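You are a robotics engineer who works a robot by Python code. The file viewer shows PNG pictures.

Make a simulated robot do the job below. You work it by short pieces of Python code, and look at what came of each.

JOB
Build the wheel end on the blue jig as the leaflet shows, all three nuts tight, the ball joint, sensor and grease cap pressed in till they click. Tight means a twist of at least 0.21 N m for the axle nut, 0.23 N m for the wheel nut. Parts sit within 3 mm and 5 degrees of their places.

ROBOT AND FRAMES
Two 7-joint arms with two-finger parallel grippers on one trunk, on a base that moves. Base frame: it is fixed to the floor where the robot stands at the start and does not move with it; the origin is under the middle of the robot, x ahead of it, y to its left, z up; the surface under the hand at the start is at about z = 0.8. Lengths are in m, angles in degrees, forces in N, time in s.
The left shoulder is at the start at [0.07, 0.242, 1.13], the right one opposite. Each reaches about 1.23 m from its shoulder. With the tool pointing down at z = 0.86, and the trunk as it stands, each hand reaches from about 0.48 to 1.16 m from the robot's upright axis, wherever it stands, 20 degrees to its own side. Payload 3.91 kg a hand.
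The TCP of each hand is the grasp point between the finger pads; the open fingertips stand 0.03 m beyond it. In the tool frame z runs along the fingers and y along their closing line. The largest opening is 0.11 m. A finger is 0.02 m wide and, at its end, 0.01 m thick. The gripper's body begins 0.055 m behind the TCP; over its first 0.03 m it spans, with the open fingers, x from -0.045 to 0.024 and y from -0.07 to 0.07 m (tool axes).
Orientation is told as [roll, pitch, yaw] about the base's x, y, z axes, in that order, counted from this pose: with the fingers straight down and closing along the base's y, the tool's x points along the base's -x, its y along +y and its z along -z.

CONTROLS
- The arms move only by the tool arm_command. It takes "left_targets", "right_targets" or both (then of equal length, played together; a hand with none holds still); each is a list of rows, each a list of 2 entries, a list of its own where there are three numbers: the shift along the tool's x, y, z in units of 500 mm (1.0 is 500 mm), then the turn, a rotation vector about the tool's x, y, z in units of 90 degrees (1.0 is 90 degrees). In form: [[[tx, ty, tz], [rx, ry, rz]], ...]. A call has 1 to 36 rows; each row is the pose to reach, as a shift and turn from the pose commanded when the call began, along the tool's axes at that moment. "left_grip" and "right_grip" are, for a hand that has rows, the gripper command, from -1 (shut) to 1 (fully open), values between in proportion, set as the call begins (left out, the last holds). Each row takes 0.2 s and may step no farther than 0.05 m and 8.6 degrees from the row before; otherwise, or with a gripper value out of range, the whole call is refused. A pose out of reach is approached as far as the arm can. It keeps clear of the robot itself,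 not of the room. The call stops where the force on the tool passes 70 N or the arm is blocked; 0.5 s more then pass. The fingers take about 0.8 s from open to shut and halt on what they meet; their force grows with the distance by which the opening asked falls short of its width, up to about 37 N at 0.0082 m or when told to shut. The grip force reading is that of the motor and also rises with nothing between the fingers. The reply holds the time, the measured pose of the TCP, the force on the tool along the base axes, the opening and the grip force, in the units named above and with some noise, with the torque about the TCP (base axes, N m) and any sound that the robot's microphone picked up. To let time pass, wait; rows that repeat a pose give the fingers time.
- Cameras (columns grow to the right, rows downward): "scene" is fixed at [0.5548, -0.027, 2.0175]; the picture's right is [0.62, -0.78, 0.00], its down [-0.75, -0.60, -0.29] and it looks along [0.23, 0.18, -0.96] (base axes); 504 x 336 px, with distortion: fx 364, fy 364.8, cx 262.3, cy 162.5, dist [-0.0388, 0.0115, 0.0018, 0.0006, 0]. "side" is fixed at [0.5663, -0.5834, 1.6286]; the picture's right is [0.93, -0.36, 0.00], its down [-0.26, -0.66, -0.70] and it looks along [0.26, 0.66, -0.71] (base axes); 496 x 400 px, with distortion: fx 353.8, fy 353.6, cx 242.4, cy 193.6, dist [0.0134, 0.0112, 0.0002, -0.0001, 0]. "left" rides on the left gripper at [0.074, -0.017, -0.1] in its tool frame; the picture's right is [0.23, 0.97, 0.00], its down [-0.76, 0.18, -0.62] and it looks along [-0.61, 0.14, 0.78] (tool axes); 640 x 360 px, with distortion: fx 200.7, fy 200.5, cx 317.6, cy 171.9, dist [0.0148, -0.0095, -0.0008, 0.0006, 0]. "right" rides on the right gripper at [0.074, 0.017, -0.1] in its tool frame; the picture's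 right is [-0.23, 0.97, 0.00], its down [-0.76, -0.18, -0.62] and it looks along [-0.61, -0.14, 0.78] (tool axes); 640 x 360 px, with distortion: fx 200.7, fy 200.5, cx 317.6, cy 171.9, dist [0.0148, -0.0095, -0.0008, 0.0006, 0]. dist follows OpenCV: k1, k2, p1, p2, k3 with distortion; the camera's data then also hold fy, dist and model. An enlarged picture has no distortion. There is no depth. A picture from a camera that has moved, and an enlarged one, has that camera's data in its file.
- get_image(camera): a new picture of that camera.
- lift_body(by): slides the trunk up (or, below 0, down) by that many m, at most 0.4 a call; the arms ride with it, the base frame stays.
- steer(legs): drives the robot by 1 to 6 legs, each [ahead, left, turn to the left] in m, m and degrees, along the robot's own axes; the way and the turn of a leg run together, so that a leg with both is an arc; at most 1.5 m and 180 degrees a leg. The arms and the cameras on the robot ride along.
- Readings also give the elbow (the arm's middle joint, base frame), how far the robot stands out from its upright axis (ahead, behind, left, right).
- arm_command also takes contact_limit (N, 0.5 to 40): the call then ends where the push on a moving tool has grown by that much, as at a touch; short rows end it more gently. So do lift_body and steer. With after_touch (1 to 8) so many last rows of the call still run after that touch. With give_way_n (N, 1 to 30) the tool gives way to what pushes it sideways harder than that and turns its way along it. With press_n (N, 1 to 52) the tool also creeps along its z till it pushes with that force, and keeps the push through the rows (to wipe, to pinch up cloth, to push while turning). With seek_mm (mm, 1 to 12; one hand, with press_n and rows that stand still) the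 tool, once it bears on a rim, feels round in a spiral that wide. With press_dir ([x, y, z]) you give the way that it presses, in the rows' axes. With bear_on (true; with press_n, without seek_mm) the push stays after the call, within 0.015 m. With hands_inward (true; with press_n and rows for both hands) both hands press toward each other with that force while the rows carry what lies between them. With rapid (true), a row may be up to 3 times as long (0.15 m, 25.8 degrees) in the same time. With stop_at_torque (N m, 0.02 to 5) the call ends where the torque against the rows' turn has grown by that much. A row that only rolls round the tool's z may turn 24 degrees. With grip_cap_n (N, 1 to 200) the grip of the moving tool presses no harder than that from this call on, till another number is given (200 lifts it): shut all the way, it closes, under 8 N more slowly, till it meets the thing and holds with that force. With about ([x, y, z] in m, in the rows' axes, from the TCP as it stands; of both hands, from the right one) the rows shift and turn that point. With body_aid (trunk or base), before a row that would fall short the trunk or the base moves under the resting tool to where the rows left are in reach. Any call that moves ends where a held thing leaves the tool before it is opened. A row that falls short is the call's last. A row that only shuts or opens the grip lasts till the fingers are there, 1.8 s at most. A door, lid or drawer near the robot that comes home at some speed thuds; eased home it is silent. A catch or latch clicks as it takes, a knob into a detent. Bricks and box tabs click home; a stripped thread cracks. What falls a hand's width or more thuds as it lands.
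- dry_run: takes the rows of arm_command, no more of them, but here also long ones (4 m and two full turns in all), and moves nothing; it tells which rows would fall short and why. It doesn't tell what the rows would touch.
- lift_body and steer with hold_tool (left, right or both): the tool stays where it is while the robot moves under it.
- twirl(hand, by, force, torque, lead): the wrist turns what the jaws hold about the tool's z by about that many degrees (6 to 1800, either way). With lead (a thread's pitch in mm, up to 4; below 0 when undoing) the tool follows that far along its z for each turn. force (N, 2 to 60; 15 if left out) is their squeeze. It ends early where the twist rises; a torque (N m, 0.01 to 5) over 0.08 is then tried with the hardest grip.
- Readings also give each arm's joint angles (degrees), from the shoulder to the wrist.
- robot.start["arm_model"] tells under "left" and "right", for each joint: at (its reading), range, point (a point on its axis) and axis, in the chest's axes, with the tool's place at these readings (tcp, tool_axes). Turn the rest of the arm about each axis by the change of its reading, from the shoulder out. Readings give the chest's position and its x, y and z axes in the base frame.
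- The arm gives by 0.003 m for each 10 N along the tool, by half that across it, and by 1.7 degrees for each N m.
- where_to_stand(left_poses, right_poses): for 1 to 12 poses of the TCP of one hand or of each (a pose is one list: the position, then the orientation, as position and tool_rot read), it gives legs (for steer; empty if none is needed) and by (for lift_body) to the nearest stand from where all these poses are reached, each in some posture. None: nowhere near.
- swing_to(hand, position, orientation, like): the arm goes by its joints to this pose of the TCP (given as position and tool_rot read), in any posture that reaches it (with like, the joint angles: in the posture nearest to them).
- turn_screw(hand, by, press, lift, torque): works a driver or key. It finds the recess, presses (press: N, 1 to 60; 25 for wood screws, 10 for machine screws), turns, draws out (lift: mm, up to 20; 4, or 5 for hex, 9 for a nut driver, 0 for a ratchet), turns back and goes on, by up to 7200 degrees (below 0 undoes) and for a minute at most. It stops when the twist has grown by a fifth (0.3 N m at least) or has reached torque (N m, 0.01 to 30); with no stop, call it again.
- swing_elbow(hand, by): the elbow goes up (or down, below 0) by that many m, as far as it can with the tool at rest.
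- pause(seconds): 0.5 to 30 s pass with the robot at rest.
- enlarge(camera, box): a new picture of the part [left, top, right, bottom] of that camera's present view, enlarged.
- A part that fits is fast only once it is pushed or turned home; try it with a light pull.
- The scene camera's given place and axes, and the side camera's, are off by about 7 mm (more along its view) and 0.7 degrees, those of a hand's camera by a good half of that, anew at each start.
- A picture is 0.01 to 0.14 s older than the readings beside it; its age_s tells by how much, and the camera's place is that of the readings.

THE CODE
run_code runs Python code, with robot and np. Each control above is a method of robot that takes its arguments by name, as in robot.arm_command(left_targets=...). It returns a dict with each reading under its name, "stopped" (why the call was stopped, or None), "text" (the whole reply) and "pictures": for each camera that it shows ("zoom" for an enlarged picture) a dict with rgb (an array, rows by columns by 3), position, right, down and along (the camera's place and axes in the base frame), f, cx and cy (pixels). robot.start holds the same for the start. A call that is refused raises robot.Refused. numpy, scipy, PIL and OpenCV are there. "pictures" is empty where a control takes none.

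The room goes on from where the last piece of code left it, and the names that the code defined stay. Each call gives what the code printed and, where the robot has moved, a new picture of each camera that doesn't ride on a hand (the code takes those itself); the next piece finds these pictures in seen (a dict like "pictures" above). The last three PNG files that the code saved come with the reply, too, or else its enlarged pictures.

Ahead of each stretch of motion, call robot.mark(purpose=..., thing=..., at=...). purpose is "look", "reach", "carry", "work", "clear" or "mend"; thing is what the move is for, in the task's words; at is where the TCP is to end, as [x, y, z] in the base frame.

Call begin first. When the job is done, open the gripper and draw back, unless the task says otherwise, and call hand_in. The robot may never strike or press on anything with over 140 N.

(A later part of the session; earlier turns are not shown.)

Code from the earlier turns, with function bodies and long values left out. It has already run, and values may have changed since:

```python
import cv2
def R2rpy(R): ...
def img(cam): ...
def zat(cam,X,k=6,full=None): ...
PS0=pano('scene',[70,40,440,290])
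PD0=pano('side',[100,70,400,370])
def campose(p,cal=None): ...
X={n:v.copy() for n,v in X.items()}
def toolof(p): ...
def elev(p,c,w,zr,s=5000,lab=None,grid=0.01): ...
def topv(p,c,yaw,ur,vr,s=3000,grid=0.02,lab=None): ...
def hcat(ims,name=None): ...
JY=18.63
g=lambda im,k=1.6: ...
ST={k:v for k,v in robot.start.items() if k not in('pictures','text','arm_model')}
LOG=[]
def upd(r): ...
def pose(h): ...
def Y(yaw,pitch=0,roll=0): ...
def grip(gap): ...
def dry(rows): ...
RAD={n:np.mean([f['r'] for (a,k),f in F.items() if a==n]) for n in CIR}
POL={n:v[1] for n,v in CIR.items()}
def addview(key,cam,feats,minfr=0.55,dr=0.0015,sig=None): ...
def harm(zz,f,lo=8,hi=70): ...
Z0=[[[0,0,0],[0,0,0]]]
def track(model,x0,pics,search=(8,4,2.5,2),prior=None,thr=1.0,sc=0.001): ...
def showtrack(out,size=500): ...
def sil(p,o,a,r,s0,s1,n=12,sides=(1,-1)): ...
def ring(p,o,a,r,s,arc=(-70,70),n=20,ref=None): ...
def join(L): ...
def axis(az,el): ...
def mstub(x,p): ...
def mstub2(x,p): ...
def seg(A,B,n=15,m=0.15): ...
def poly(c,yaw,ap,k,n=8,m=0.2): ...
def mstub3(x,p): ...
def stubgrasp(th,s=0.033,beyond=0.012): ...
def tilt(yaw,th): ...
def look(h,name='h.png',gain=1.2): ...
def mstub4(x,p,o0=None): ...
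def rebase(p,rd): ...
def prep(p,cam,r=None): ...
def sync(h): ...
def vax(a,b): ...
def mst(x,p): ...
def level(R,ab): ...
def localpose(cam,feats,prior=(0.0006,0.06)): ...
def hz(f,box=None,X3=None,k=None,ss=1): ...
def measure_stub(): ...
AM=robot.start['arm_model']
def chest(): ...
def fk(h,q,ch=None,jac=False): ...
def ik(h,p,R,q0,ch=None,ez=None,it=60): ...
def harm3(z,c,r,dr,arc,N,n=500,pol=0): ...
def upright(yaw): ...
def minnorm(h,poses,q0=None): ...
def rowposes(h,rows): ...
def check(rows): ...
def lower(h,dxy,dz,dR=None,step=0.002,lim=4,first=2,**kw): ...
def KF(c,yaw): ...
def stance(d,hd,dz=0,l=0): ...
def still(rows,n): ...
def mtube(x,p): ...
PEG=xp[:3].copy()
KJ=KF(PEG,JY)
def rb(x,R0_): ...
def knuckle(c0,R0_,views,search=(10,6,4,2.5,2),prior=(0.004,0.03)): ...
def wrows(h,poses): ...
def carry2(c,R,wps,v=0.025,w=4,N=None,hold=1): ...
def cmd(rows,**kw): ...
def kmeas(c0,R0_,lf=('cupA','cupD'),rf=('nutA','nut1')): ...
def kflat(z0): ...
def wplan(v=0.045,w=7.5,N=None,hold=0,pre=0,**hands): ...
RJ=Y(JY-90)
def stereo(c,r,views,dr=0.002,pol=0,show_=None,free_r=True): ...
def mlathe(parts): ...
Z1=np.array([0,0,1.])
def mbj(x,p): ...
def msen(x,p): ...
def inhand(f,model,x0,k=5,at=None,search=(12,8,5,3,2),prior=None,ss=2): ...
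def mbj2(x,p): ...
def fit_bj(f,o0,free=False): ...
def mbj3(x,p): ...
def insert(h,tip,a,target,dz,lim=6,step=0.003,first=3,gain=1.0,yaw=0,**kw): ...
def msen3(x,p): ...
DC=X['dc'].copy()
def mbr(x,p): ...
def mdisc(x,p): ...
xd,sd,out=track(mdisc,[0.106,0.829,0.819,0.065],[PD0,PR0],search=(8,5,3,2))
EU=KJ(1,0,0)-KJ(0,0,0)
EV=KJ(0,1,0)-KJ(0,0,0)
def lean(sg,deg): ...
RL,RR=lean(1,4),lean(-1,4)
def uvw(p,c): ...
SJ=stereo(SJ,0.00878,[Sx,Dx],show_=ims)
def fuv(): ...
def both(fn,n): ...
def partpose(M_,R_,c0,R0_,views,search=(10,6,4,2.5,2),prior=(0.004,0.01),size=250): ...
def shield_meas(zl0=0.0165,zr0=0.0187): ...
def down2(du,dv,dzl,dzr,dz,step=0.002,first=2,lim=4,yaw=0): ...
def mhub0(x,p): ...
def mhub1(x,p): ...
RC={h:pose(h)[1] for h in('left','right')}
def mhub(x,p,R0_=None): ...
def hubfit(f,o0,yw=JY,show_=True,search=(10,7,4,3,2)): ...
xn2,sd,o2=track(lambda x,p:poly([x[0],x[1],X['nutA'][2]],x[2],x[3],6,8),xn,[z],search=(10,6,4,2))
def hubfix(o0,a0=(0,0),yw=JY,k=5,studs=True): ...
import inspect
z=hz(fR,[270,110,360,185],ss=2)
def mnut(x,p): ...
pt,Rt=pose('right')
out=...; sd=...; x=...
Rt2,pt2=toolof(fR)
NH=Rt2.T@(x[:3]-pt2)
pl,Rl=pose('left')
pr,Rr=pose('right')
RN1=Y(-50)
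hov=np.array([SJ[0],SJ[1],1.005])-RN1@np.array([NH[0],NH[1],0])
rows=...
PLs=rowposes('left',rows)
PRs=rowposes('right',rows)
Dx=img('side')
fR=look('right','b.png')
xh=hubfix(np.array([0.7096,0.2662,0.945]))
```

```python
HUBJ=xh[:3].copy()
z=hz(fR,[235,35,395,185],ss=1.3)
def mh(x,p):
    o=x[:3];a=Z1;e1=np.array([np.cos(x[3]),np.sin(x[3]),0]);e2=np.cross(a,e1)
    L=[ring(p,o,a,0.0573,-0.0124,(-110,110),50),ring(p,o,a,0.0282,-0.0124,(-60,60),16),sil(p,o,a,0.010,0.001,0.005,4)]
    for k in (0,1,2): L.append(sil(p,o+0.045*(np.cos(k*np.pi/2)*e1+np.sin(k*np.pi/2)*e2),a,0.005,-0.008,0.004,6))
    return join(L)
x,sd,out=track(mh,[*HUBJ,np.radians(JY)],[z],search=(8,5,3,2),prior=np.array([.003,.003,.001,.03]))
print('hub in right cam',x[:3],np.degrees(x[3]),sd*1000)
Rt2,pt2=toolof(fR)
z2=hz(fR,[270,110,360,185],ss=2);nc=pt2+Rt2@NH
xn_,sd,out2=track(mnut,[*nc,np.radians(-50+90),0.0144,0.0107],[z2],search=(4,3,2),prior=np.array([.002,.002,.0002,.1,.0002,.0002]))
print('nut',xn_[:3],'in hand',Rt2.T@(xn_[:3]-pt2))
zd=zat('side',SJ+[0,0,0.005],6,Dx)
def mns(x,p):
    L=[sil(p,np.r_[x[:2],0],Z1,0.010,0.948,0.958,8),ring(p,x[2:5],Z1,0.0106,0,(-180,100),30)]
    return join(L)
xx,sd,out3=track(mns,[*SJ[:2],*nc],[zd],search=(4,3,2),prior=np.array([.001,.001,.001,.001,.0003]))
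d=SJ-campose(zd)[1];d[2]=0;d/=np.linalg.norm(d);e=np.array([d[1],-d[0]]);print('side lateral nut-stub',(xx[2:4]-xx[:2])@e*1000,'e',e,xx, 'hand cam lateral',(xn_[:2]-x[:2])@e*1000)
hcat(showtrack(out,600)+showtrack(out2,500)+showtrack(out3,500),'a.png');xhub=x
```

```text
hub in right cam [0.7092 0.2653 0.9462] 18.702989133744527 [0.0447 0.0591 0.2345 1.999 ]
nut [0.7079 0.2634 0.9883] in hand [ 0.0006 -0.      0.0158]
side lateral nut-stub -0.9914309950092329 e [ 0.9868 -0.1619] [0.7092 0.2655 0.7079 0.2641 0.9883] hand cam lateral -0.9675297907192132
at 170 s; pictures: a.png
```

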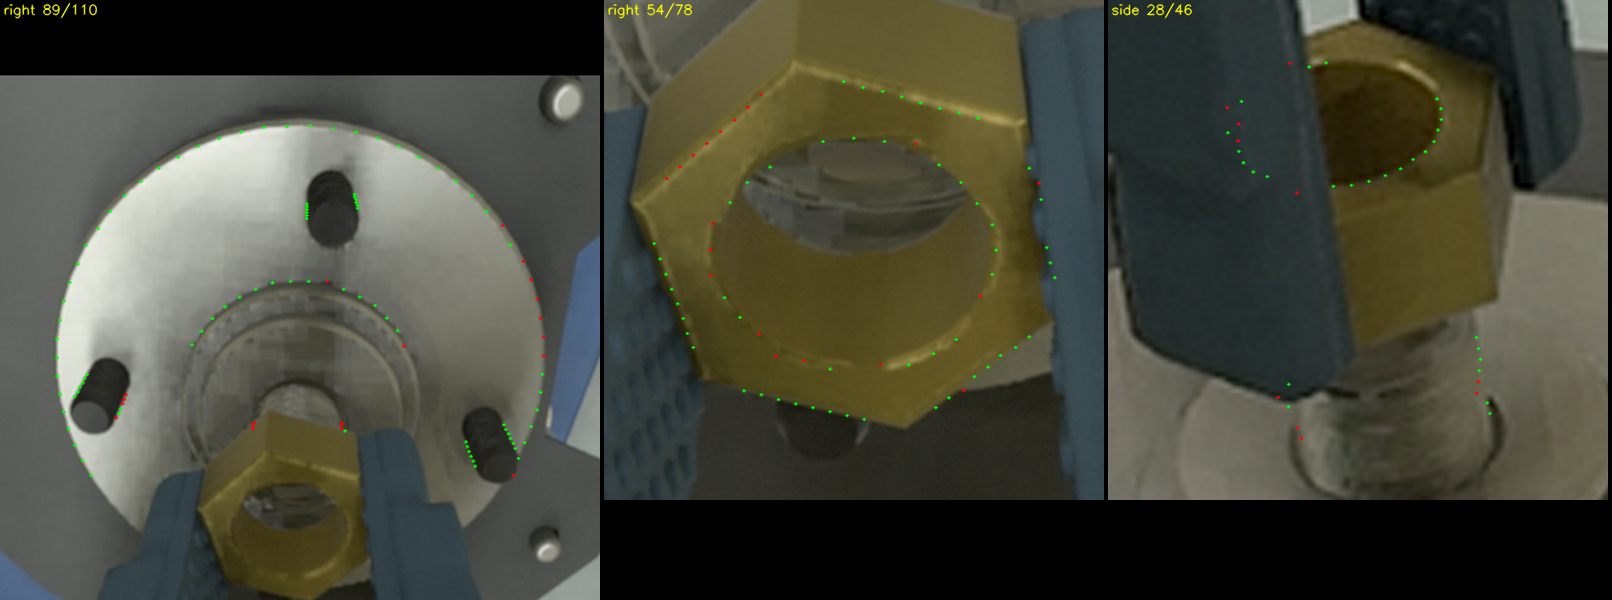

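```python
RC['right']=pose('right')[1]
pr,Rr=pose('right');tipn=np.r_[xn_[:2],0.972]
robot.mark(purpose='carry',thing='axle nut',at=[0.7094,0.2646,0.992])
r=insert('right',tipn,-Rr[:,2],np.array([0.7091,0.2650,0]),0.020,lim=4,step=0.002,first=2)
fR=img('right');Dx=img('side');Rt2,pt2=toolof(fR);print(pt2,R2rpy(Rt2))
hcat([cv2.resize(g(hz(fR,[260,95,370,195])['rgb'],1.3),None,fx=1.3,fy=1.3),cv2.resize(g(zat('side',SJ,6,Dx)['rgb'],1.4),None,fx=1.4,fy=1.4)],'a.png')
```

```text
t 172.7 stopped: None [("right joints allow a turn about the tool's z of", [200.0, -140.0]), ('stops so far', 1)]
  right [0.7096, 0.2657, 0.9846] [0.2, 0.2, -50.2] F [1.4, -2.0, 0.7] T [-0.07, -0.07, -0.02] gap 0.0293 36.8 q [77.9, 27.1, -85.0, 115.9, -100.6, 93.9, -24.8]
[0.7096 0.2657 0.9846] [  0.1779   0.121  -50.1524]
at 173 s; pictures: scene, side, a.png
```

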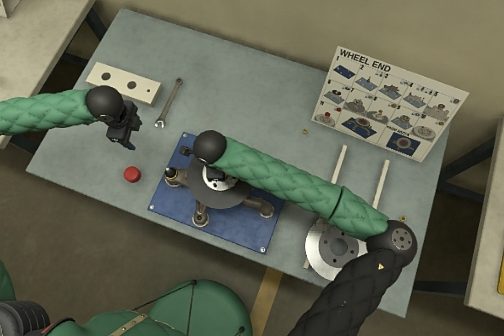

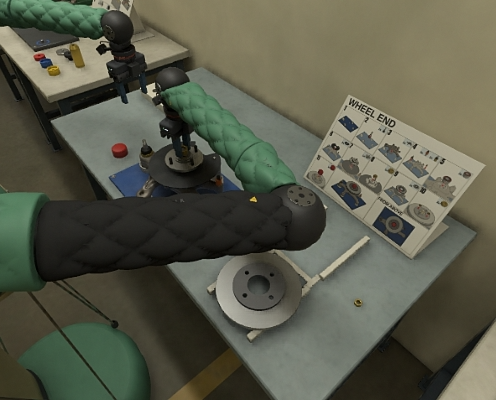

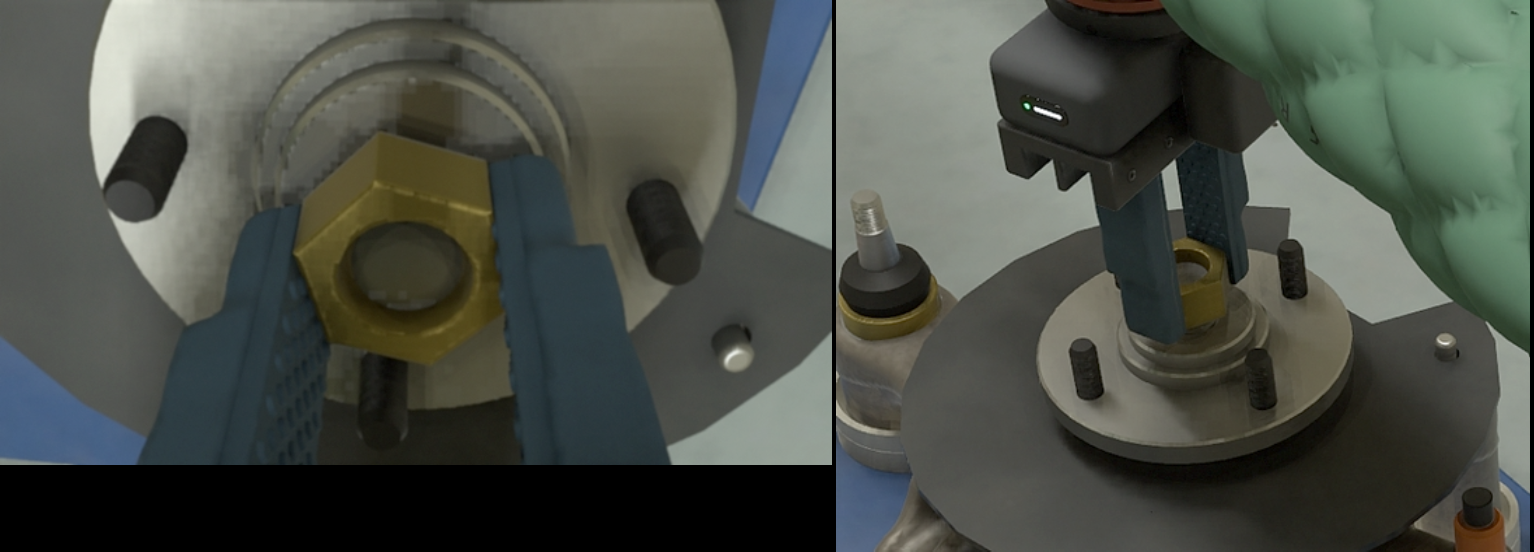

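```python
pr,Rr=pose('right');tipn=pr+Rr@np.array([0.0006,0,0.032])
r=insert('right',tipn,-Rr[:,2],tipn+[0.0001,-0.0002,0],0.009,lim=3.5,step=0.001,first=2)
fR=img('right');Dx=img('side');Rt2,pt2=toolof(fR);print(pt2,R2rpy(Rt2))
hcat([cv2.resize(g(hz(fR,[260,95,370,195])['rgb'],1.3),None,fx=1.3,fy=1.3),cv2.resize(g(zat('side',SJ,6,Dx)['rgb'],1.4),None,fx=1.4,fy=1.4)],'a.png')
```

```text
t 173.8 stopped: stopped in row 3 (right hand): the force on the tool changed by as much as was asked; the commanded pose now lies on the row's line, as far along as the tool got [("right joints allow a turn about the tool's z of", [200.0, -140.0]), ('stops so far', 1), ('stopped in row 3 (right hand)', "the force on the tool changed by as much as was asked; the commanded pose now lies on the row's line, as far along as the tool got")]
  right [0.7101, 0.2651, 0.9838] [0.0, -0.1, -50.1] F [0.4, -0.8, -2.4] T [0.01, -0.09, -0.02] gap 0.0293 37.3 q [77.9, 27.0, -85.0, 115.7, -100.5, 94.1, -24.8]
[0.7101 0.2651 0.9838] [ -0.0062  -0.1182 -50.1654]
at 174 s; pictures: scene, side, a.png
```

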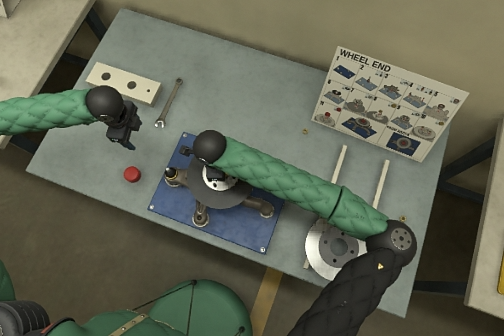

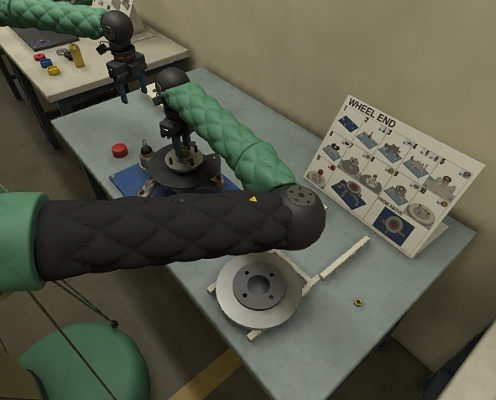

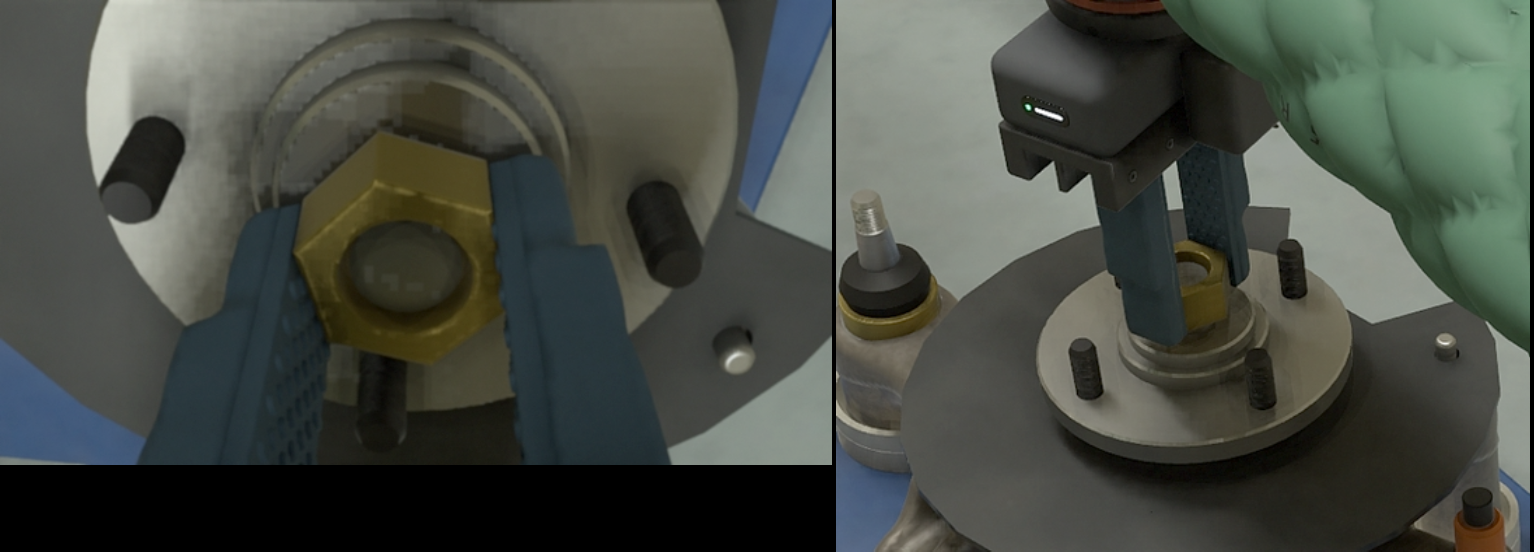

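```python
def nutz(c0,ap=0.0144,rb_=0.0107,yaw=None,name='a.png',h='right',box=[260,95,370,195]):
    f=img(h);Rt2,pt2=toolof(f);z2=hz(f,box,ss=1.6)
    yw=np.radians(R2rpy(Rt2)[2]+90) if yaw is None else np.radians(yaw)
    x,sd,o=track(mnut,[*c0,yw,ap,rb_],[z2],search=(8,5,3,2),prior=np.array([.0003,.0003,.005,.2,.0001,.0001]))
    print('nut',x[:3],round(np.degrees(x[3]),1),'in hand',Rt2.T@(x[:3]-pt2),'sd',np.round(sd*1000,2))
    return x,showtrack(o,500)
xa,im=nutz([0.7095,0.2654,0.968])
robot.mark(purpose='work',thing='axle nut',at=[0.7098,0.2652,0.979])
r=upd(robot.twirl(hand='right',by=720,force=15,torque=0.33,lead=2.0));print(r['text'])
fR=img('right');Dx=img('side');Rt2,pt2=toolof(fR);print(pt2,R2rpy(Rt2))
hcat([cv2.resize(g(hz(fR,[260,95,370,195])['rgb'],1.3),None,fx=1.3,fy=1.3),cv2.resize(g(zat('side',SJ,6,Dx)['rgb'],1.4),None,fx=1.4,fy=1.4)],'a.png')
```

```text
nut [0.7095 0.2654 0.9675] 40.2 in hand [ 0.0007 -0.0003  0.0163] sd [ 0.14  0.28  0.47 13.46  0.07  0.08]
clock: 211.9
left_position: [0.6217, 0.521, 1.0491]
left_tool_rot: [0.5, -0.2, -59.8]
left_ft_force: [0.3, -0.2, -0.1]
left_mean force: [0.1, 0.15, -0.42]
left_ft_torque: [0.01, -0.03, -0.01]
left_finger_gap: 0.0701
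left_finger_force: 0.1
left_joint angles: [88.5, 66.5, -88.8, 126.4, 88.5, -89.8, -17.0]
left_elbow: [0.2153, 0.8216, 1.2442]
right_position: [0.7087, 0.266, 0.9815]
right_tool_rot: [-0.2, -0.5, 130.1]
right_ft_force: [-0.6, 0.4, 0.1]
right_mean force: [-0.03, -0.22, -0.27]
right_ft_torque: [-0.02, 0.0, 0.01]
right_finger_gap: 0.0455
right_finger_force: 0.0
right_joint angles: [63.1, 24.1, -68.9, 115.8, -109.3, 107.5, 151.0]
right_elbow: [0.7598, -0.2163, 1.0315]
trunk travel left (down, up): [-0.697, 0.243]
robot x, y, heading: [0.1298, 0.0406, 17.1]
stands out: [0.684, 0.27, 0.809, 0.515]
chest position: [0.1362, 0.045, 1.2502]
chest axes: [[0.9554, 0.2951, -0.0089], [-0.2951, 0.9555, -0.0027], [0.0077, 0.0052, 1.0]]
stops so far: 1
fingers rolled: 720.0
strokes: 5
[0.7087 0.266  0.9815] [ -0.1713  -0.494  130.0456]
at 212 s; pictures: scene, side, a.png
```

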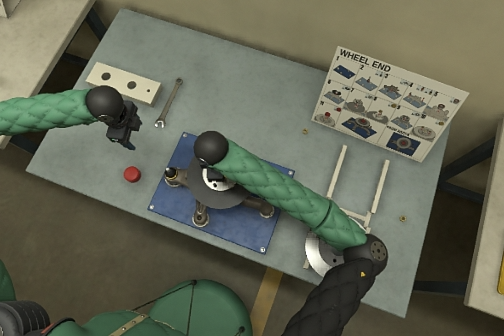

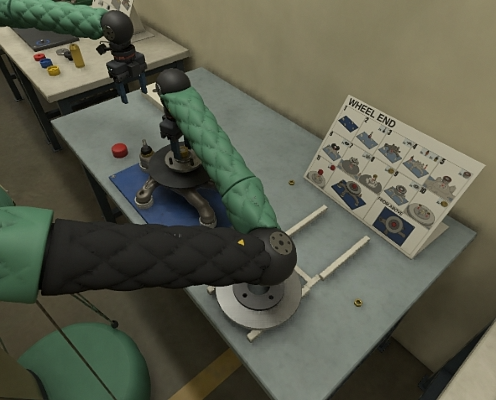

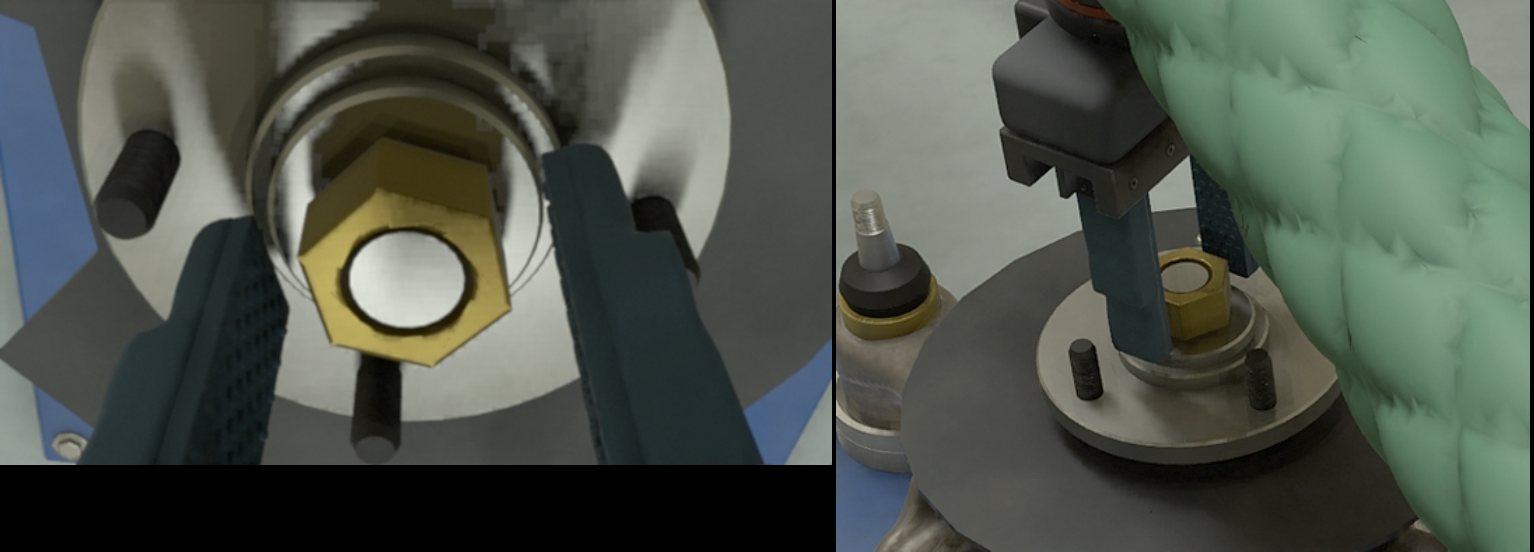

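```python
xb_,im=nutz([0.7095,0.2654,0.9639])
zd=zat('side',SJ,6,Dx)
def mside(x,p): return join([ring(p,np.r_[x[:2],0.9639],Z1,0.00878,0,(-180,170),24),poly([x[0],x[1],x[2]],x[3],0.0146,6,8,0.2)])
xs_,sd,o=track(mside,[*SJ[:2],0.9639,np.radians(40)],[zd],search=(4,3,2),prior=np.array([.001,.001,.003,.1]));print(xs_,np.degrees(xs_[3]))
hcat(im+showtrack(o,500),'b.png')
if xb_[2]<0.9660:
    r=upd(robot.twirl(hand='right',by=720,force=15,torque=0.33,lead=2.0));print(r['text'])
    fR=img('right');Dx=img('side');Rt2,pt2=toolof(fR);print(pt2,R2rpy(Rt2))
    hcat([cv2.resize(g(hz(fR,[260,95,370,195])['rgb'],1.3),None,fx=1.3,fy=1.3),cv2.resize(g(zat('side',SJ,6,Dx)['rgb'],1.4),None,fx=1.4,fy=1.4)],'a.png')
```

```text
nut [0.7089 0.2654 0.9664] 220.5 in hand [0.0007 0.0003 0.0151] sd [ 0.14  0.27  0.45 16.03  0.07  0.1 ]
[0.7093 0.2657 0.9644 0.6602] 37.82438506460998
at 212 s; pictures: b.png
```

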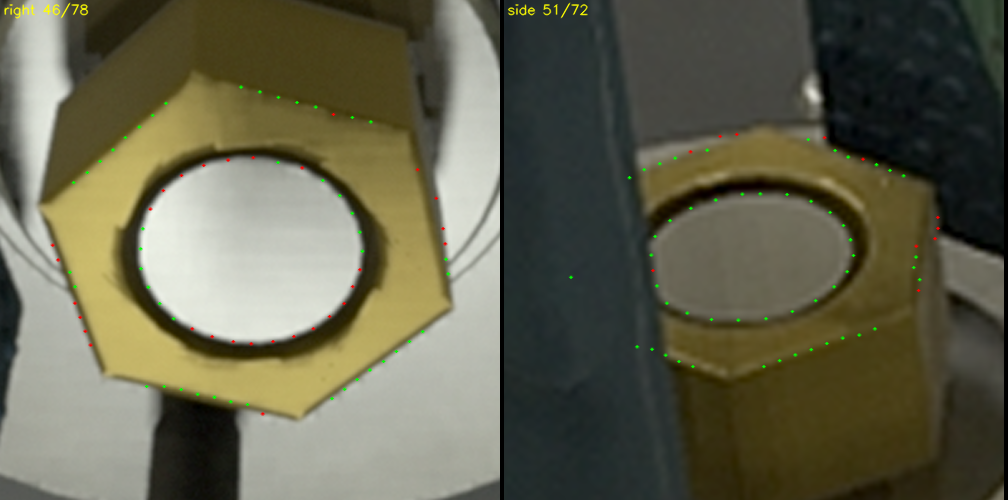

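```python
r=upd(robot.twirl(hand='right',by=900,force=15,torque=0.33,lead=1.5));print(r['text'])
fR=img('right');Dx=img('side');Rt2,pt2=toolof(fR);print(pt2,R2rpy(Rt2))
hcat([cv2.resize(g(hz(fR,[260,95,370,195])['rgb'],1.3),None,fx=1.3,fy=1.3),cv2.resize(g(zat('side',SJ,6,Dx)['rgb'],1.4),None,fx=1.4,fy=1.4)],'a.png')
```

```text
clock: 274.5
left_position: [0.6217, 0.5211, 1.0491]
left_tool_rot: [0.5, -0.2, -59.7]
left_ft_force: [-0.4, 0.7, 0.0]
left_mean force: [0.06, 0.14, 0.05]
left_ft_torque: [0.0, -0.02, -0.01]
left_finger_gap: 0.0701
left_finger_force: 0.1
left_joint angles: [88.5, 66.5, -88.8, 126.4, 88.5, -89.8, -17.0]
left_elbow: [0.2153, 0.8216, 1.2442]
right_position: [0.7089, 0.2662, 0.9793]
right_tool_rot: [-0.2, 0.7, -71.5]
right_ft_force: [0.8, 0.0, 0.0]
right_mean force: [0.26, -0.33, 0.18]
right_ft_torque: [-0.02, -0.03, -0.03]
right_finger_gap: 0.0455
right_finger_force: 0.1
right_joint angles: [74.3, 26.9, -81.4, 115.8, -102.4, 96.3, -4.3]
right_elbow: [0.7889, -0.2308, 1.1177]
trunk travel left (down, up): [-0.695, 0.245]
robot x, y, heading: [0.1298, 0.0406, 17.1]
stands out: [0.68, 0.27, 0.809, 0.531]
chest position: [0.1364, 0.045, 1.2502]
chest axes: [[0.9554, 0.2951, -0.009], [-0.2951, 0.9555, -0.0026], [0.0078, 0.0051, 1.0]]
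stops so far: 1
fingers rolled: 723.0
strokes: 7
stopped: the twist at the wrist rose to the torque asked for
[0.7089 0.2662 0.9793] [ -0.1938   0.6823 -71.4942]
at 275 s; pictures: scene, side, a.png
```

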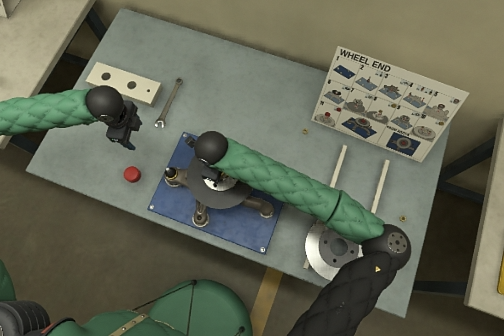

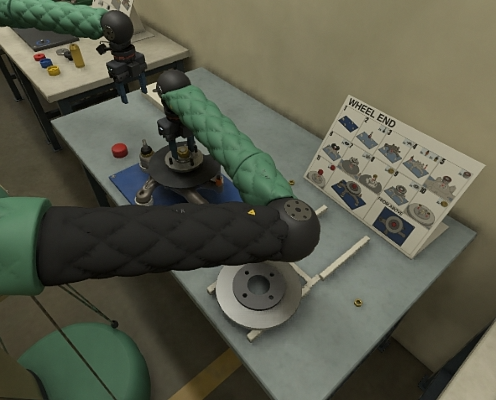

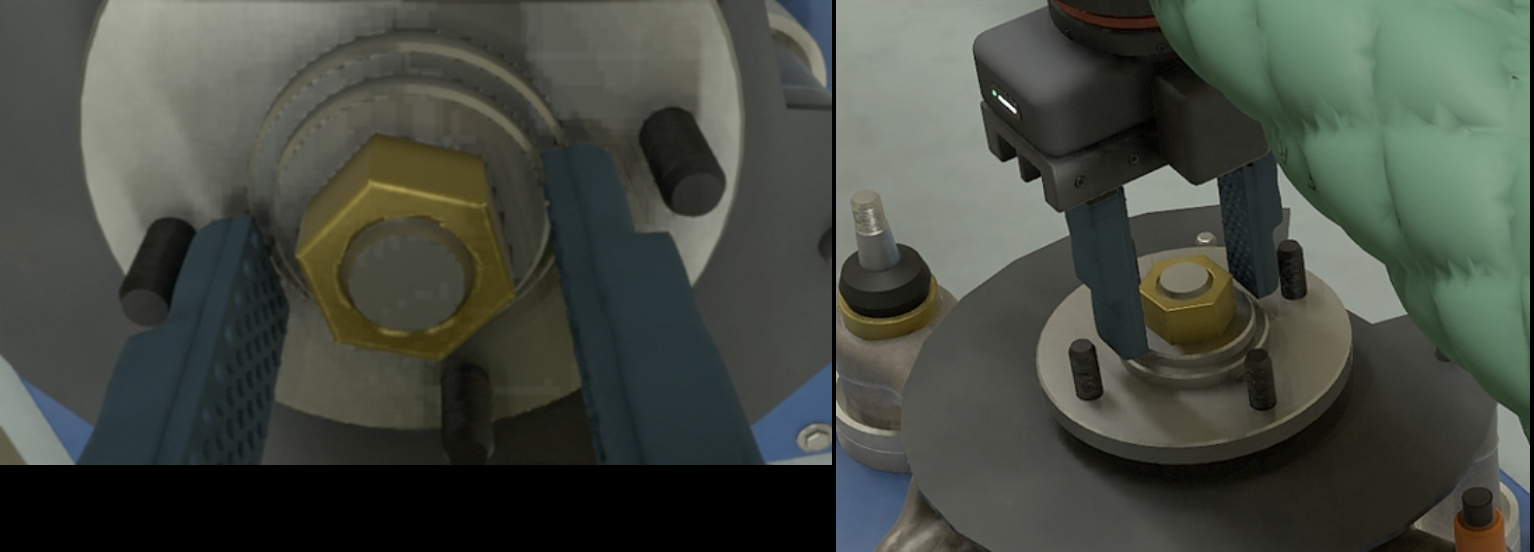

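```python
Sx=img('scene');zd=zat('side',SJ,6,Dx)
xs_,sd,o=track(mside,[*SJ[:2],0.9615,np.radians(20)],[zd],search=(4,3,2),prior=np.array([.001,.001,.003,.1]));print(xs_,np.degrees(xs_[3]))
xh=hubfix(HUBJ)
for i,l in enumerate(LOG):
    if 'left_position' in l and l['left_finger_gap']>0.1 and l['right_finger_gap']>0.1 and l['clock']>60:
        pl,pr=np.array(l['left_position']),np.array(l['right_position']);fl,fr=np.array(l['left_ft_force']),np.array(l['right_ft_force'])
        print(i,l['clock'],pl,pr,'d',round(np.linalg.norm(pl-pr)*1000,1),'FL',np.round([fl@EU,fl@EV,fl[2]],1),'FR',np.round([fr@EU,fr@EV,fr[2]],1),l['left_tool_rot'],l['right_tool_rot'],l['left_finger_gap'],l['right_finger_gap'],l['left_joint angles'],l['right_joint angles'])
print(R2rpy(RL),R2rpy(RR),R2rpy(RJ),DC)
```

```text
[0.7091 0.2657 0.9613 0.3823] 21.903274635069003
hub fixed [0.7095 0.2665 0.945 ] [ 0.04  0.04 18.71] [0.0577 0.0086] sd [0.07 0.2  0.35 2.27 4.18 2.47 0.09 0.38]
46 128.8 [0.9746 0.0231 0.8399] [ 1.0485 -0.1993  0.8429] d 234.4 FL [-0.1  0.3 -0.2] FR [ 0.8 -0.6  0.3] [0.1, -3.8, -71.3] [0.1, 4.1, -71.6] 0.1099 0.1097 [77.7, -0.1, -95.5, 69.3, 81.0, -76.4, -17.9] [67.6, 60.9, -80.3, 87.7, -97.2, 77.4, -65.1]
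47 130.0 [0.9791 0.0163 0.8382] [ 1.0461 -0.188   0.8402] d 215.0 FL [-12.7  -0.7   1.5] FR [11.7 -1.1  2.1] [0.0, -3.4, -71.4] [0.1, 3.7, -71.8] 0.11 0.1099 [78.4, -1.4, -96.7, 67.7, 82.2, -76.1, -18.2] [68.4, 60.2, -81.6, 87.9, -97.5, 77.1, -63.7]
48 131.9 [0.979  0.0158 0.8526] [ 1.0463 -0.1879  0.8548] d 214.5 FL [-19.4  -2.4  -0.5] FR [19.5  1.8 -1.4] [-0.2, -3.4, -71.6] [0.1, 3.2, -72.1] 0.11 0.1099 [79.1, -1.1, -95.9, 68.3, 82.6, -77.1, -18.3] [69.3, 60.5, -81.3, 88.8, -97.7, 78.6, -62.9]
49 138.3 [0.6724 0.3715 0.9479] [0.7438 0.1675 0.9466] d 216.1 FL [-23.9  -1.   -0.9] FR [23.8  1.6 -1.5] [0.6, -2.9, -71.0] [-0.2, 2.5, -71.6] 0.11 0.1099 [83.1, 50.2, -94.0, 124.3, 80.7, -81.7, -13.5] [74.6, 39.0, -84.2, 120.3, -102.2, 89.9, -10.8]
50 141.2 [0.6746 0.3695 0.9287] [0.7431 0.1656 0.9285] d 215.1 FL [-1.7 -0.3  0.7] FR [ 1.1 -0.1 -1. ] [0.5, -3.1, -71.1] [-0.3, 2.7, -71.5] 0.11 0.1098 [81.5, 49.8, -94.9, 123.6, 78.8, -80.4, -13.5] [73.2, 39.3, -85.0, 119.9, -103.8, 88.8, -11.5]
51 145.8 [0.7342 0.8789 0.9365] [0.984  0.1126 0.8866] d 807.5 FL [ 0.3 -0.   0.3] FR [0.6 0.1 0.4] [-0.1, -0.1, -26.6] [0.1, 0.3, -57.9] 0.1099 0.1097 [82.5, 64.8, -91.3, 80.1, 88.1, -81.0, -28.3] [74.6, 39.3, -85.0, 91.4, -102.3, 84.8, -52.8]
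[  0.    -4.   -71.37] [  0.     4.   -71.37] [  0.     0.   -71.37] [ 0.7754 -0.1657  0.8365]
at 275 s; pictures: f.png
```

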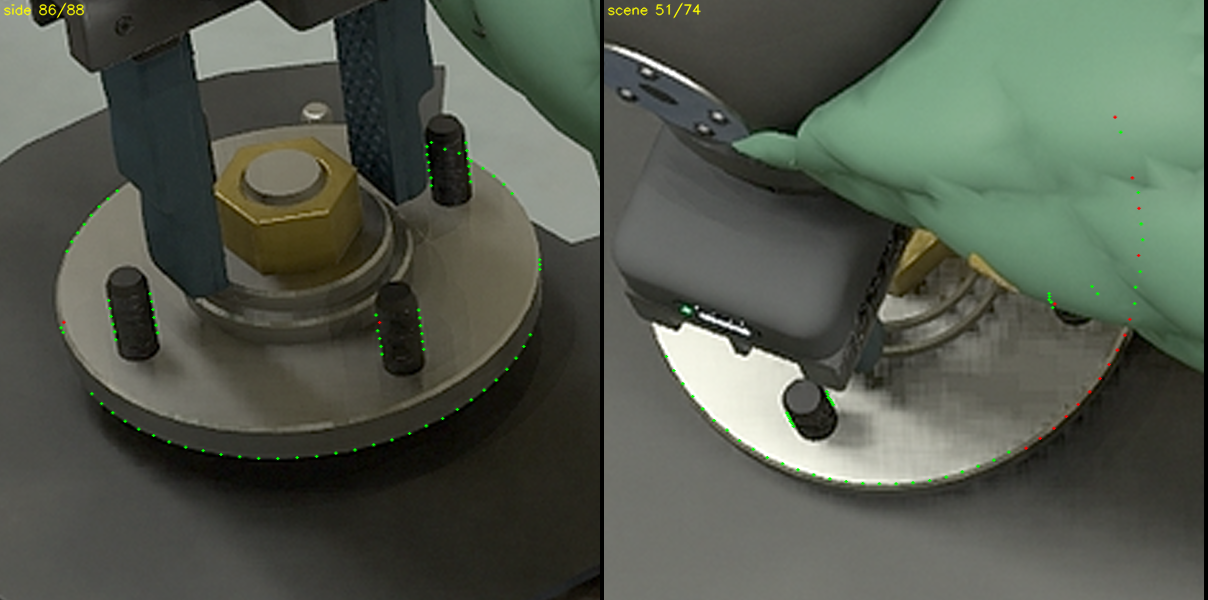

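```python
for nm in('PS0','PD0','PR0','PL0'): print(nm,type(globals()[nm]))
ims=[topv(PS0,[DC[0],DC[1],0.8183],JY,(-0.16,0.16),(-0.16,0.18),s=2200,grid=0.02,lab='scene z=.818'),topv(PD0,[DC[0],DC[1],0.8183],JY,(-0.16,0.16),(-0.16,0.18),s=2200,grid=0.02,lab='side')]
hcat(ims,'a.png')
hcat([elev(PD0,DC,0.13,(0.70,0.93),s=5000)],'b.png')
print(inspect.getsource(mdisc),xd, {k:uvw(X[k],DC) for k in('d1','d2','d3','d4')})
```

```text
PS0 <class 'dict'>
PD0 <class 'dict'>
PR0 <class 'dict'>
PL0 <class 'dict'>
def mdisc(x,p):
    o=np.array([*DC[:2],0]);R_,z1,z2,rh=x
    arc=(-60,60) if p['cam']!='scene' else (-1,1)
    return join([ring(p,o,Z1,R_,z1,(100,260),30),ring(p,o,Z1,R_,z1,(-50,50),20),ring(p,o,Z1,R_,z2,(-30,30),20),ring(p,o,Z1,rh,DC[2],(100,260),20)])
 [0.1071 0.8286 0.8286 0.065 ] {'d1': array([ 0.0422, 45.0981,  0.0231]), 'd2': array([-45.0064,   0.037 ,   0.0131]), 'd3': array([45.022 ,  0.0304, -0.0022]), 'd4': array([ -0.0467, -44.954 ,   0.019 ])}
at 275 s; pictures: a.png, b.png
```

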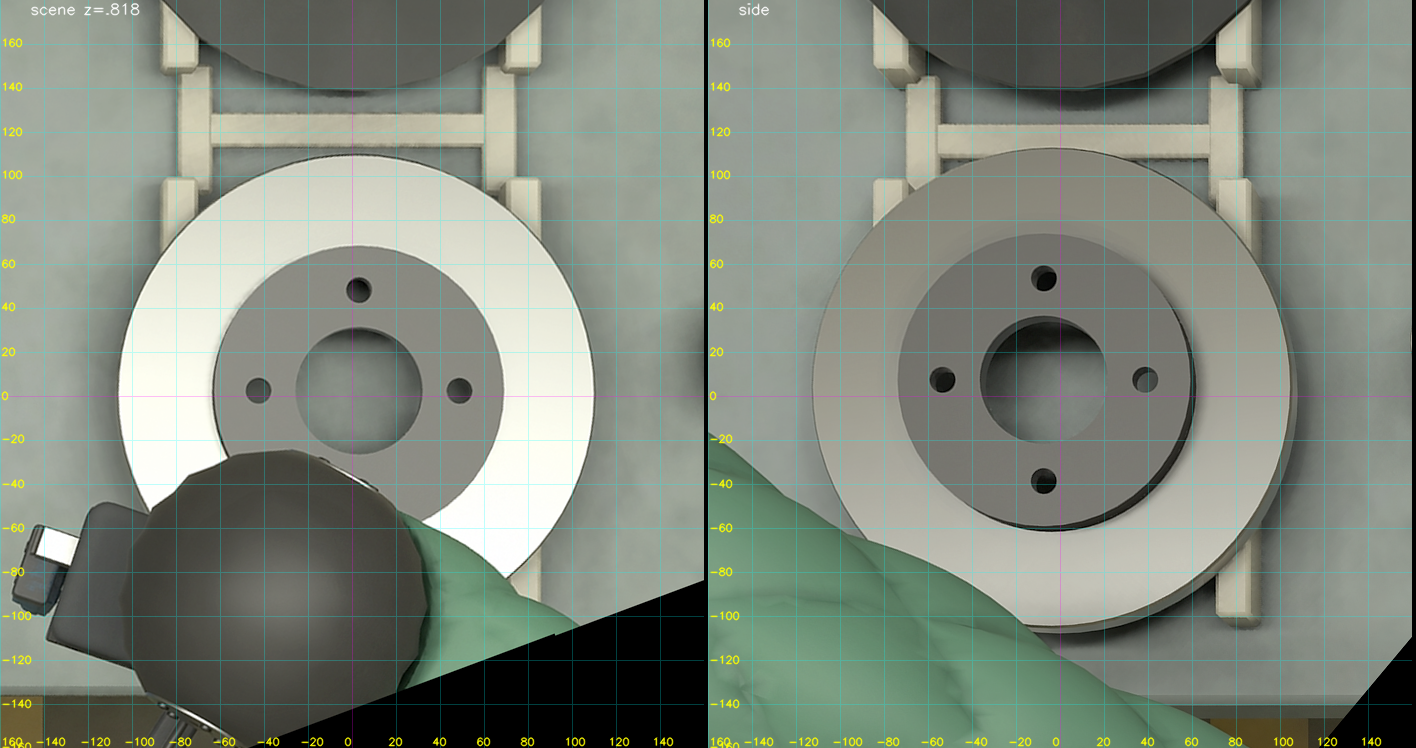

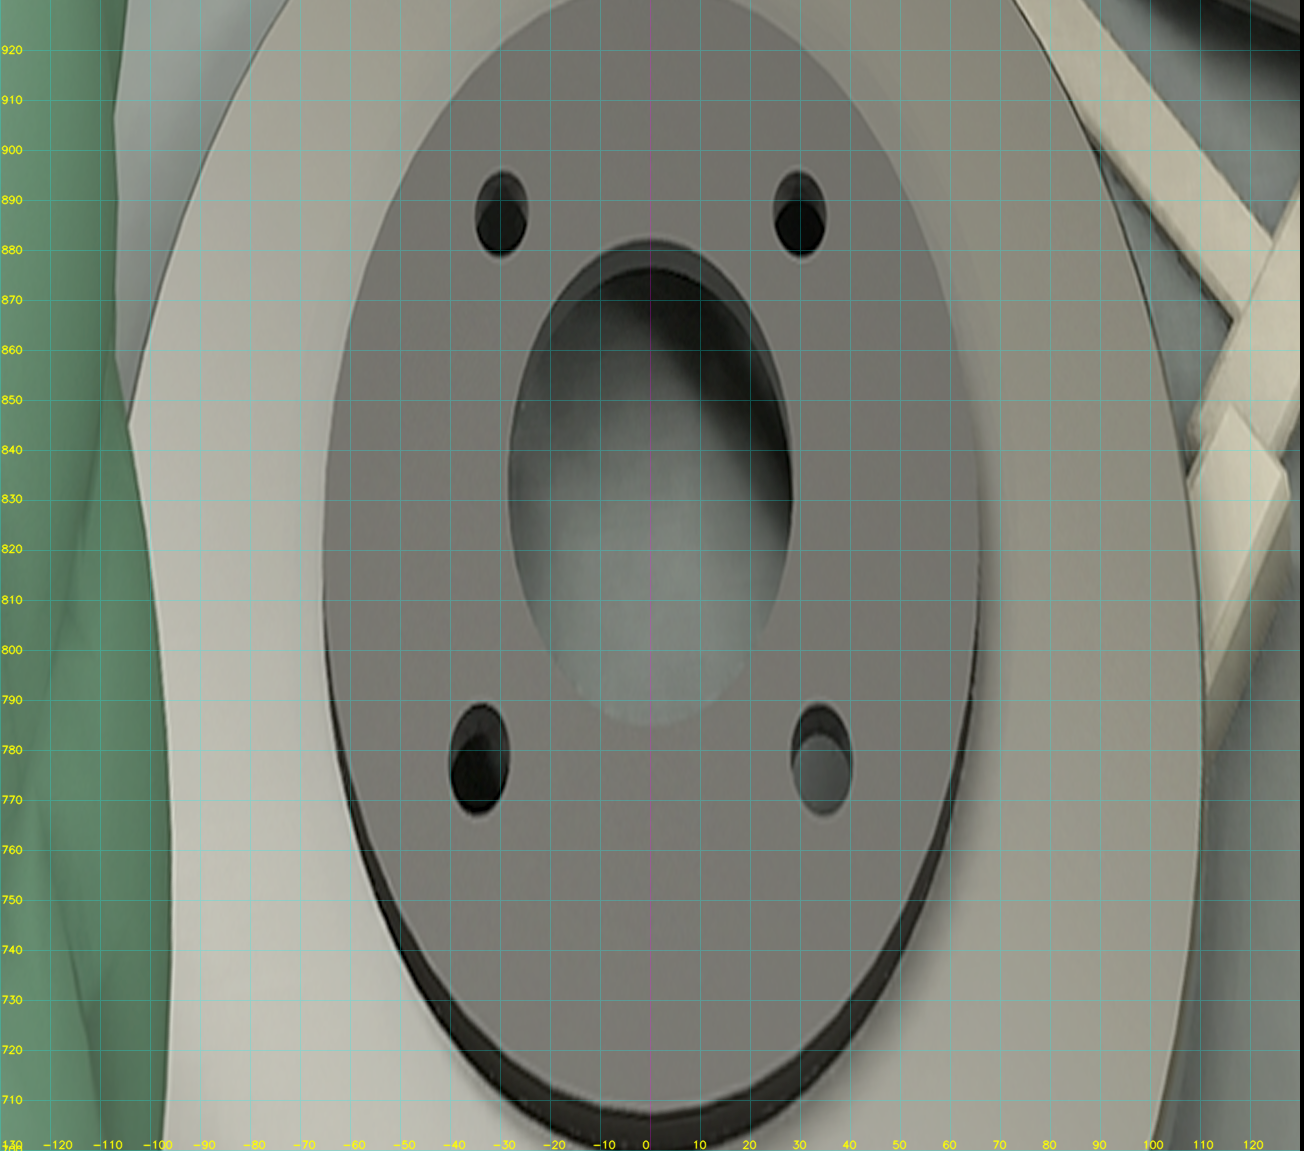

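```python
LE=12
RLd=Y(JY-90,-LE);RRd=Y(JY-90,LE)
def tcpfor(sg,R,uc,zc,below=0.0045,c=DC):
    return np.r_[c[:2],zc]+sg*uc*EU-R@np.array([sg*0.010,0,0.030-below])
gL=tcpfor(-1,RLd,0.0922,0.8183);gR=tcpfor(1,RRd,0.0922,0.8183);print(uvw(gL,DC),uvw(gR,DC),gL,gR)
for h in('left','right'): RC[h]=pose(h)[1]
pl,Rl=pose('left');pr,Rr=pose('right')
hL=gL-0.010*EU+[0,0,0.055];hR=gR+0.010*EU+[0,0,0.055]
rows=wplan(left=[(np.r_[pl[:2]*0.9+hL[:2]*0.1,1.05],None,0.05),(np.r_[pl[:2]*0.2+hL[:2]*0.8,1.04],None,0.08),(hL+[0,0,0.04],RLd,0.03),(hL,RLd)],
           right=[(pr+[0,0,0.065],Rr,0.03),(np.r_[pr[:2]*0.2+hR[:2]*0.8,1.04],None,0.08),(hR+[0,0,0.04],RRd,0.03),(hR,RRd)],hold=1,v=0.044)
ok=check(rows)
PLs=rowposes('left',rows);PRs=rowposes('right',rows)
for a,b in zip(PLs,PRs): print(np.round(uvw(a[0],PEG*0+np.r_[SJ[:2],0])),np.round(uvw(b[0],np.r_[SJ[:2],0])),round(np.linalg.norm((a[0]-b[0])[:2]),3))
for h,P_,gp,R_ in(('left',PLs,gL,RLd),('right',PRs,gR,RRd)):
    d=np.r_[HUBJ[:2]-DC[:2],0]
    more=[(gp,R_),(gp+[0,0,0.08],R_),(gp+[0,0,0.165],R_)]+[(gp+[0,0,0.165]+d*k/6,R_) for k in range(1,7)]+[(gp+d+[0,0,0.10],R_)]
    Q,E=minnorm(h,list(P_)+more)
    for q,e in zip(Q[-10:],E[-10:]): print(h,np.round(q),np.round(e,2))
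```

```text
[-107.2832    0.        4.6419] [107.2832  -0.       4.6419] [ 0.7411 -0.0641  0.8412] [ 0.8097 -0.2674  0.8412]
left 19 rows; end q [ 77.   6. -96. 104.  73. -75.  11.] margin [ 82.  29.  51.  17.  75.  26. 155.] elbow end [0.62 0.47 1.12] min z 1.12
right 19 rows; end q [ 59.  86. -77. 118. -90.  69. -61.] margin [ 93.  49.  66.  16.  62.  16. 111.] elbow end [ 0.49 -0.66  1.22] min z 1.12
every row is in reach
[-260.   -3. 1049.] [ -1.  -0. 990.] 0.259
[-228.   -7. 1050.] [  -0.   -0. 1023.] 0.228
[-186.  -12. 1049.] [  33.   -5. 1044.] 0.219
[-144.  -17. 1048.] [  76.  -11. 1044.] 0.22
[-102.  -23. 1047.] [ 119.  -17. 1043.] 0.221
[ -60.  -28. 1046.] [ 163.  -23. 1043.] 0.223
[ -18.  -33. 1045.] [ 206.  -28. 1042.] 0.224
[  24.  -39. 1044.] [ 249.  -34. 1042.] 0.225
[  66.  -44. 1043.] [ 292.  -40. 1041.] 0.226
[ 108.  -49. 1042.] [ 336.  -46. 1041.] 0.228
[ 150.  -55. 1039.] [ 379.  -52. 1040.] 0.229
[ 190.  -60. 1028.] [ 421.  -58. 1031.] 0.231
[ 228.  -64. 1008.] [ 460.  -63. 1013.] 0.233
[261. -69. 982.] [495. -68. 986.] 0.234
[292. -73. 954.] [526. -72. 956.] 0.234
[310. -75. 924.] [545. -75. 925.] 0.234
[312. -75. 903.] [547. -75. 903.] 0.235
[312. -75. 896.] [547. -75. 896.] 0.235
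[312. -75. 896.] [547. -75. 896.] 0.235
left [ 74.   5. -98. 101.  70. -72.  10.] [0.62 0.46 1.09]
left [ 78.   5. -94. 104.  75. -76.  11.] [0.63 0.46 1.14]
left [ 83.   5. -90. 106.  80. -80.  12.] [0.63 0.46 1.18]
left [ 83.  13. -89. 112.  81. -80.  10.] [0.6  0.53 1.18]
left [ 83.  21. -89. 117.  82. -79.   7.] [0.57 0.6  1.18]
left [ 83.  29. -89. 120.  83. -79.   2.] [0.52 0.66 1.19]
left [ 82.  37. -89. 123.  84. -79.  -3.] [0.46 0.71 1.19]
left [ 82.  45. -88. 124.  85. -78. -10.] [0.4  0.75 1.2 ]
left [ 82.  53. -88. 124.  87. -78. -18.] [0.34 0.79 1.2 ]
left [ 78.  53. -91. 123.  82. -74. -18.] [0.34 0.78 1.18]
right [ 56.  83. -80. 116. -93.  65. -60.] [ 0.51 -0.65  1.2 ]
right [ 60.  86. -76. 120. -89.  71. -60.] [ 0.49 -0.66  1.22]
right [ 65.  88. -72. 121. -84.  79. -59.] [ 0.48 -0.67  1.24]
right [ 66.  81. -71. 125. -87.  80. -50.] [ 0.53 -0.64  1.21]
right [ 67.  74. -71. 126. -89.  82. -41.] [ 0.58 -0.61  1.19]
right [ 68.  67. -72. 127. -92.  83. -33.] [ 0.63 -0.56  1.17]
right [ 69.  58. -73. 126. -94.  85. -26.] [ 0.68 -0.51  1.15]
right [ 70.  50. -74. 124. -96.  86. -19.] [ 0.72 -0.44  1.13]
right [ 71.  42. -75. 121. -98.  87. -14.] [ 0.76 -0.37  1.12]
right [  67.   42.  -78.  120. -103.   84.  -16.] [ 0.74 -0.37  1.09]
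at 275 s; pictures: scene, side
```

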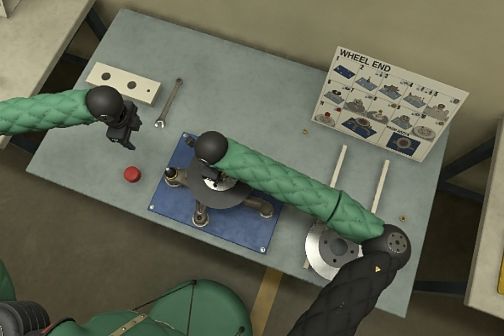

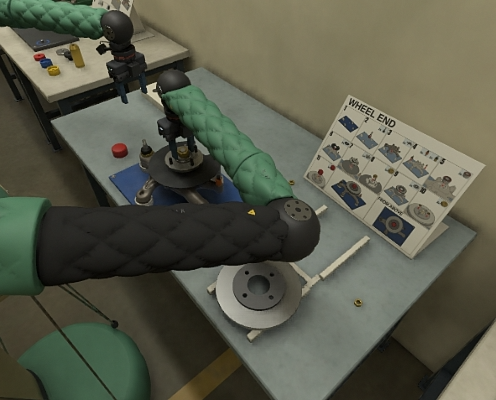

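```python
rows2={'left_targets':[Z0]+rows['left_targets'],'right_targets':rows['right_targets']+[rows['right_targets'][-1]]}
robot.mark(purpose='reach',thing='brake disc',at=[float(v) for v in gR])
r=cmd(rows2,left_grip=1.0)
fL=look('left','b.png');fR=look('right','c.png');print(ST['left_elbow'],ST['right_elbow'])
```

```text
Traceback (most recent call last):
  File "code118", line 3, in <module>
    r=cmd(rows2,left_grip=1.0)
  File "code56", line 13, in cmd
    r=_cmd(rows,**kw)
  File "code17", line 47, in cmd
    r=upd(robot.arm_command(**rows,**kw));show(r,[h for h in('left','right') if h+'_targets' in rows]);return r
          ~~~~~~~~~~~~~~~~~^^^^^^^^^^^^^
Refused: a row must be a list of 2 entries
at 275 s; pictures: none, as the robot has not moved
```

```python
print(Z0)
STILL=[[0.,0.,0.],[0.,0.,0.]]
rows2={'left_targets':[STILL]+rows['left_targets'],'right_targets':rows['right_targets']+[rows['right_targets'][-1]]}
robot.mark(purpose='reach',thing='brake disc',at=[float(v) for v in gR])
r=cmd(rows2,left_grip=1.0)
fL=look('left','b.png');fR=look('right','c.png');print(ST['left_elbow'],ST['right_elbow'])
```

```text
[[[0, 0, 0], [0, 0, 0]]]
t 279.7 stopped: None [("left joints allow a turn about the tool's z of", [180.0, -190.0]), ("right joints allow a turn about the tool's z of", [230.0, -110.0]), ('stops so far', 1)]
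  left [0.7366, -0.0527, 0.8947] [0.1, -12.1, -71.2] F [-0.5, -0.7, 0.2] T [0.02, -0.01, -0.03] gap 0.1096 0.2 q [77.1, 7.3, -95.7, 106.2, 72.6, -74.6, 12.0]
  right [0.8096, -0.2776, 0.8945] [0.3, 12.1, -71.4] F [-1.0, -0.4, -0.4] T [0.0, -0.01, 0.02] gap 0.0455 0.1 q [56.1, 86.5, -74.1, 119.8, -90.5, 68.8, -60.4]
left cam pose [ 0.7366 -0.0527  0.8947] [  0.0937 -12.0856 -71.1957]
right cam pose [ 0.8096 -0.2776  0.8945] [  0.2398  12.1516 -71.3867]
[0.6146, 0.4795, 1.1248] [0.4807, -0.6652, 1.2162]
at 280 s; pictures: scene, side, b.png, c.png
```

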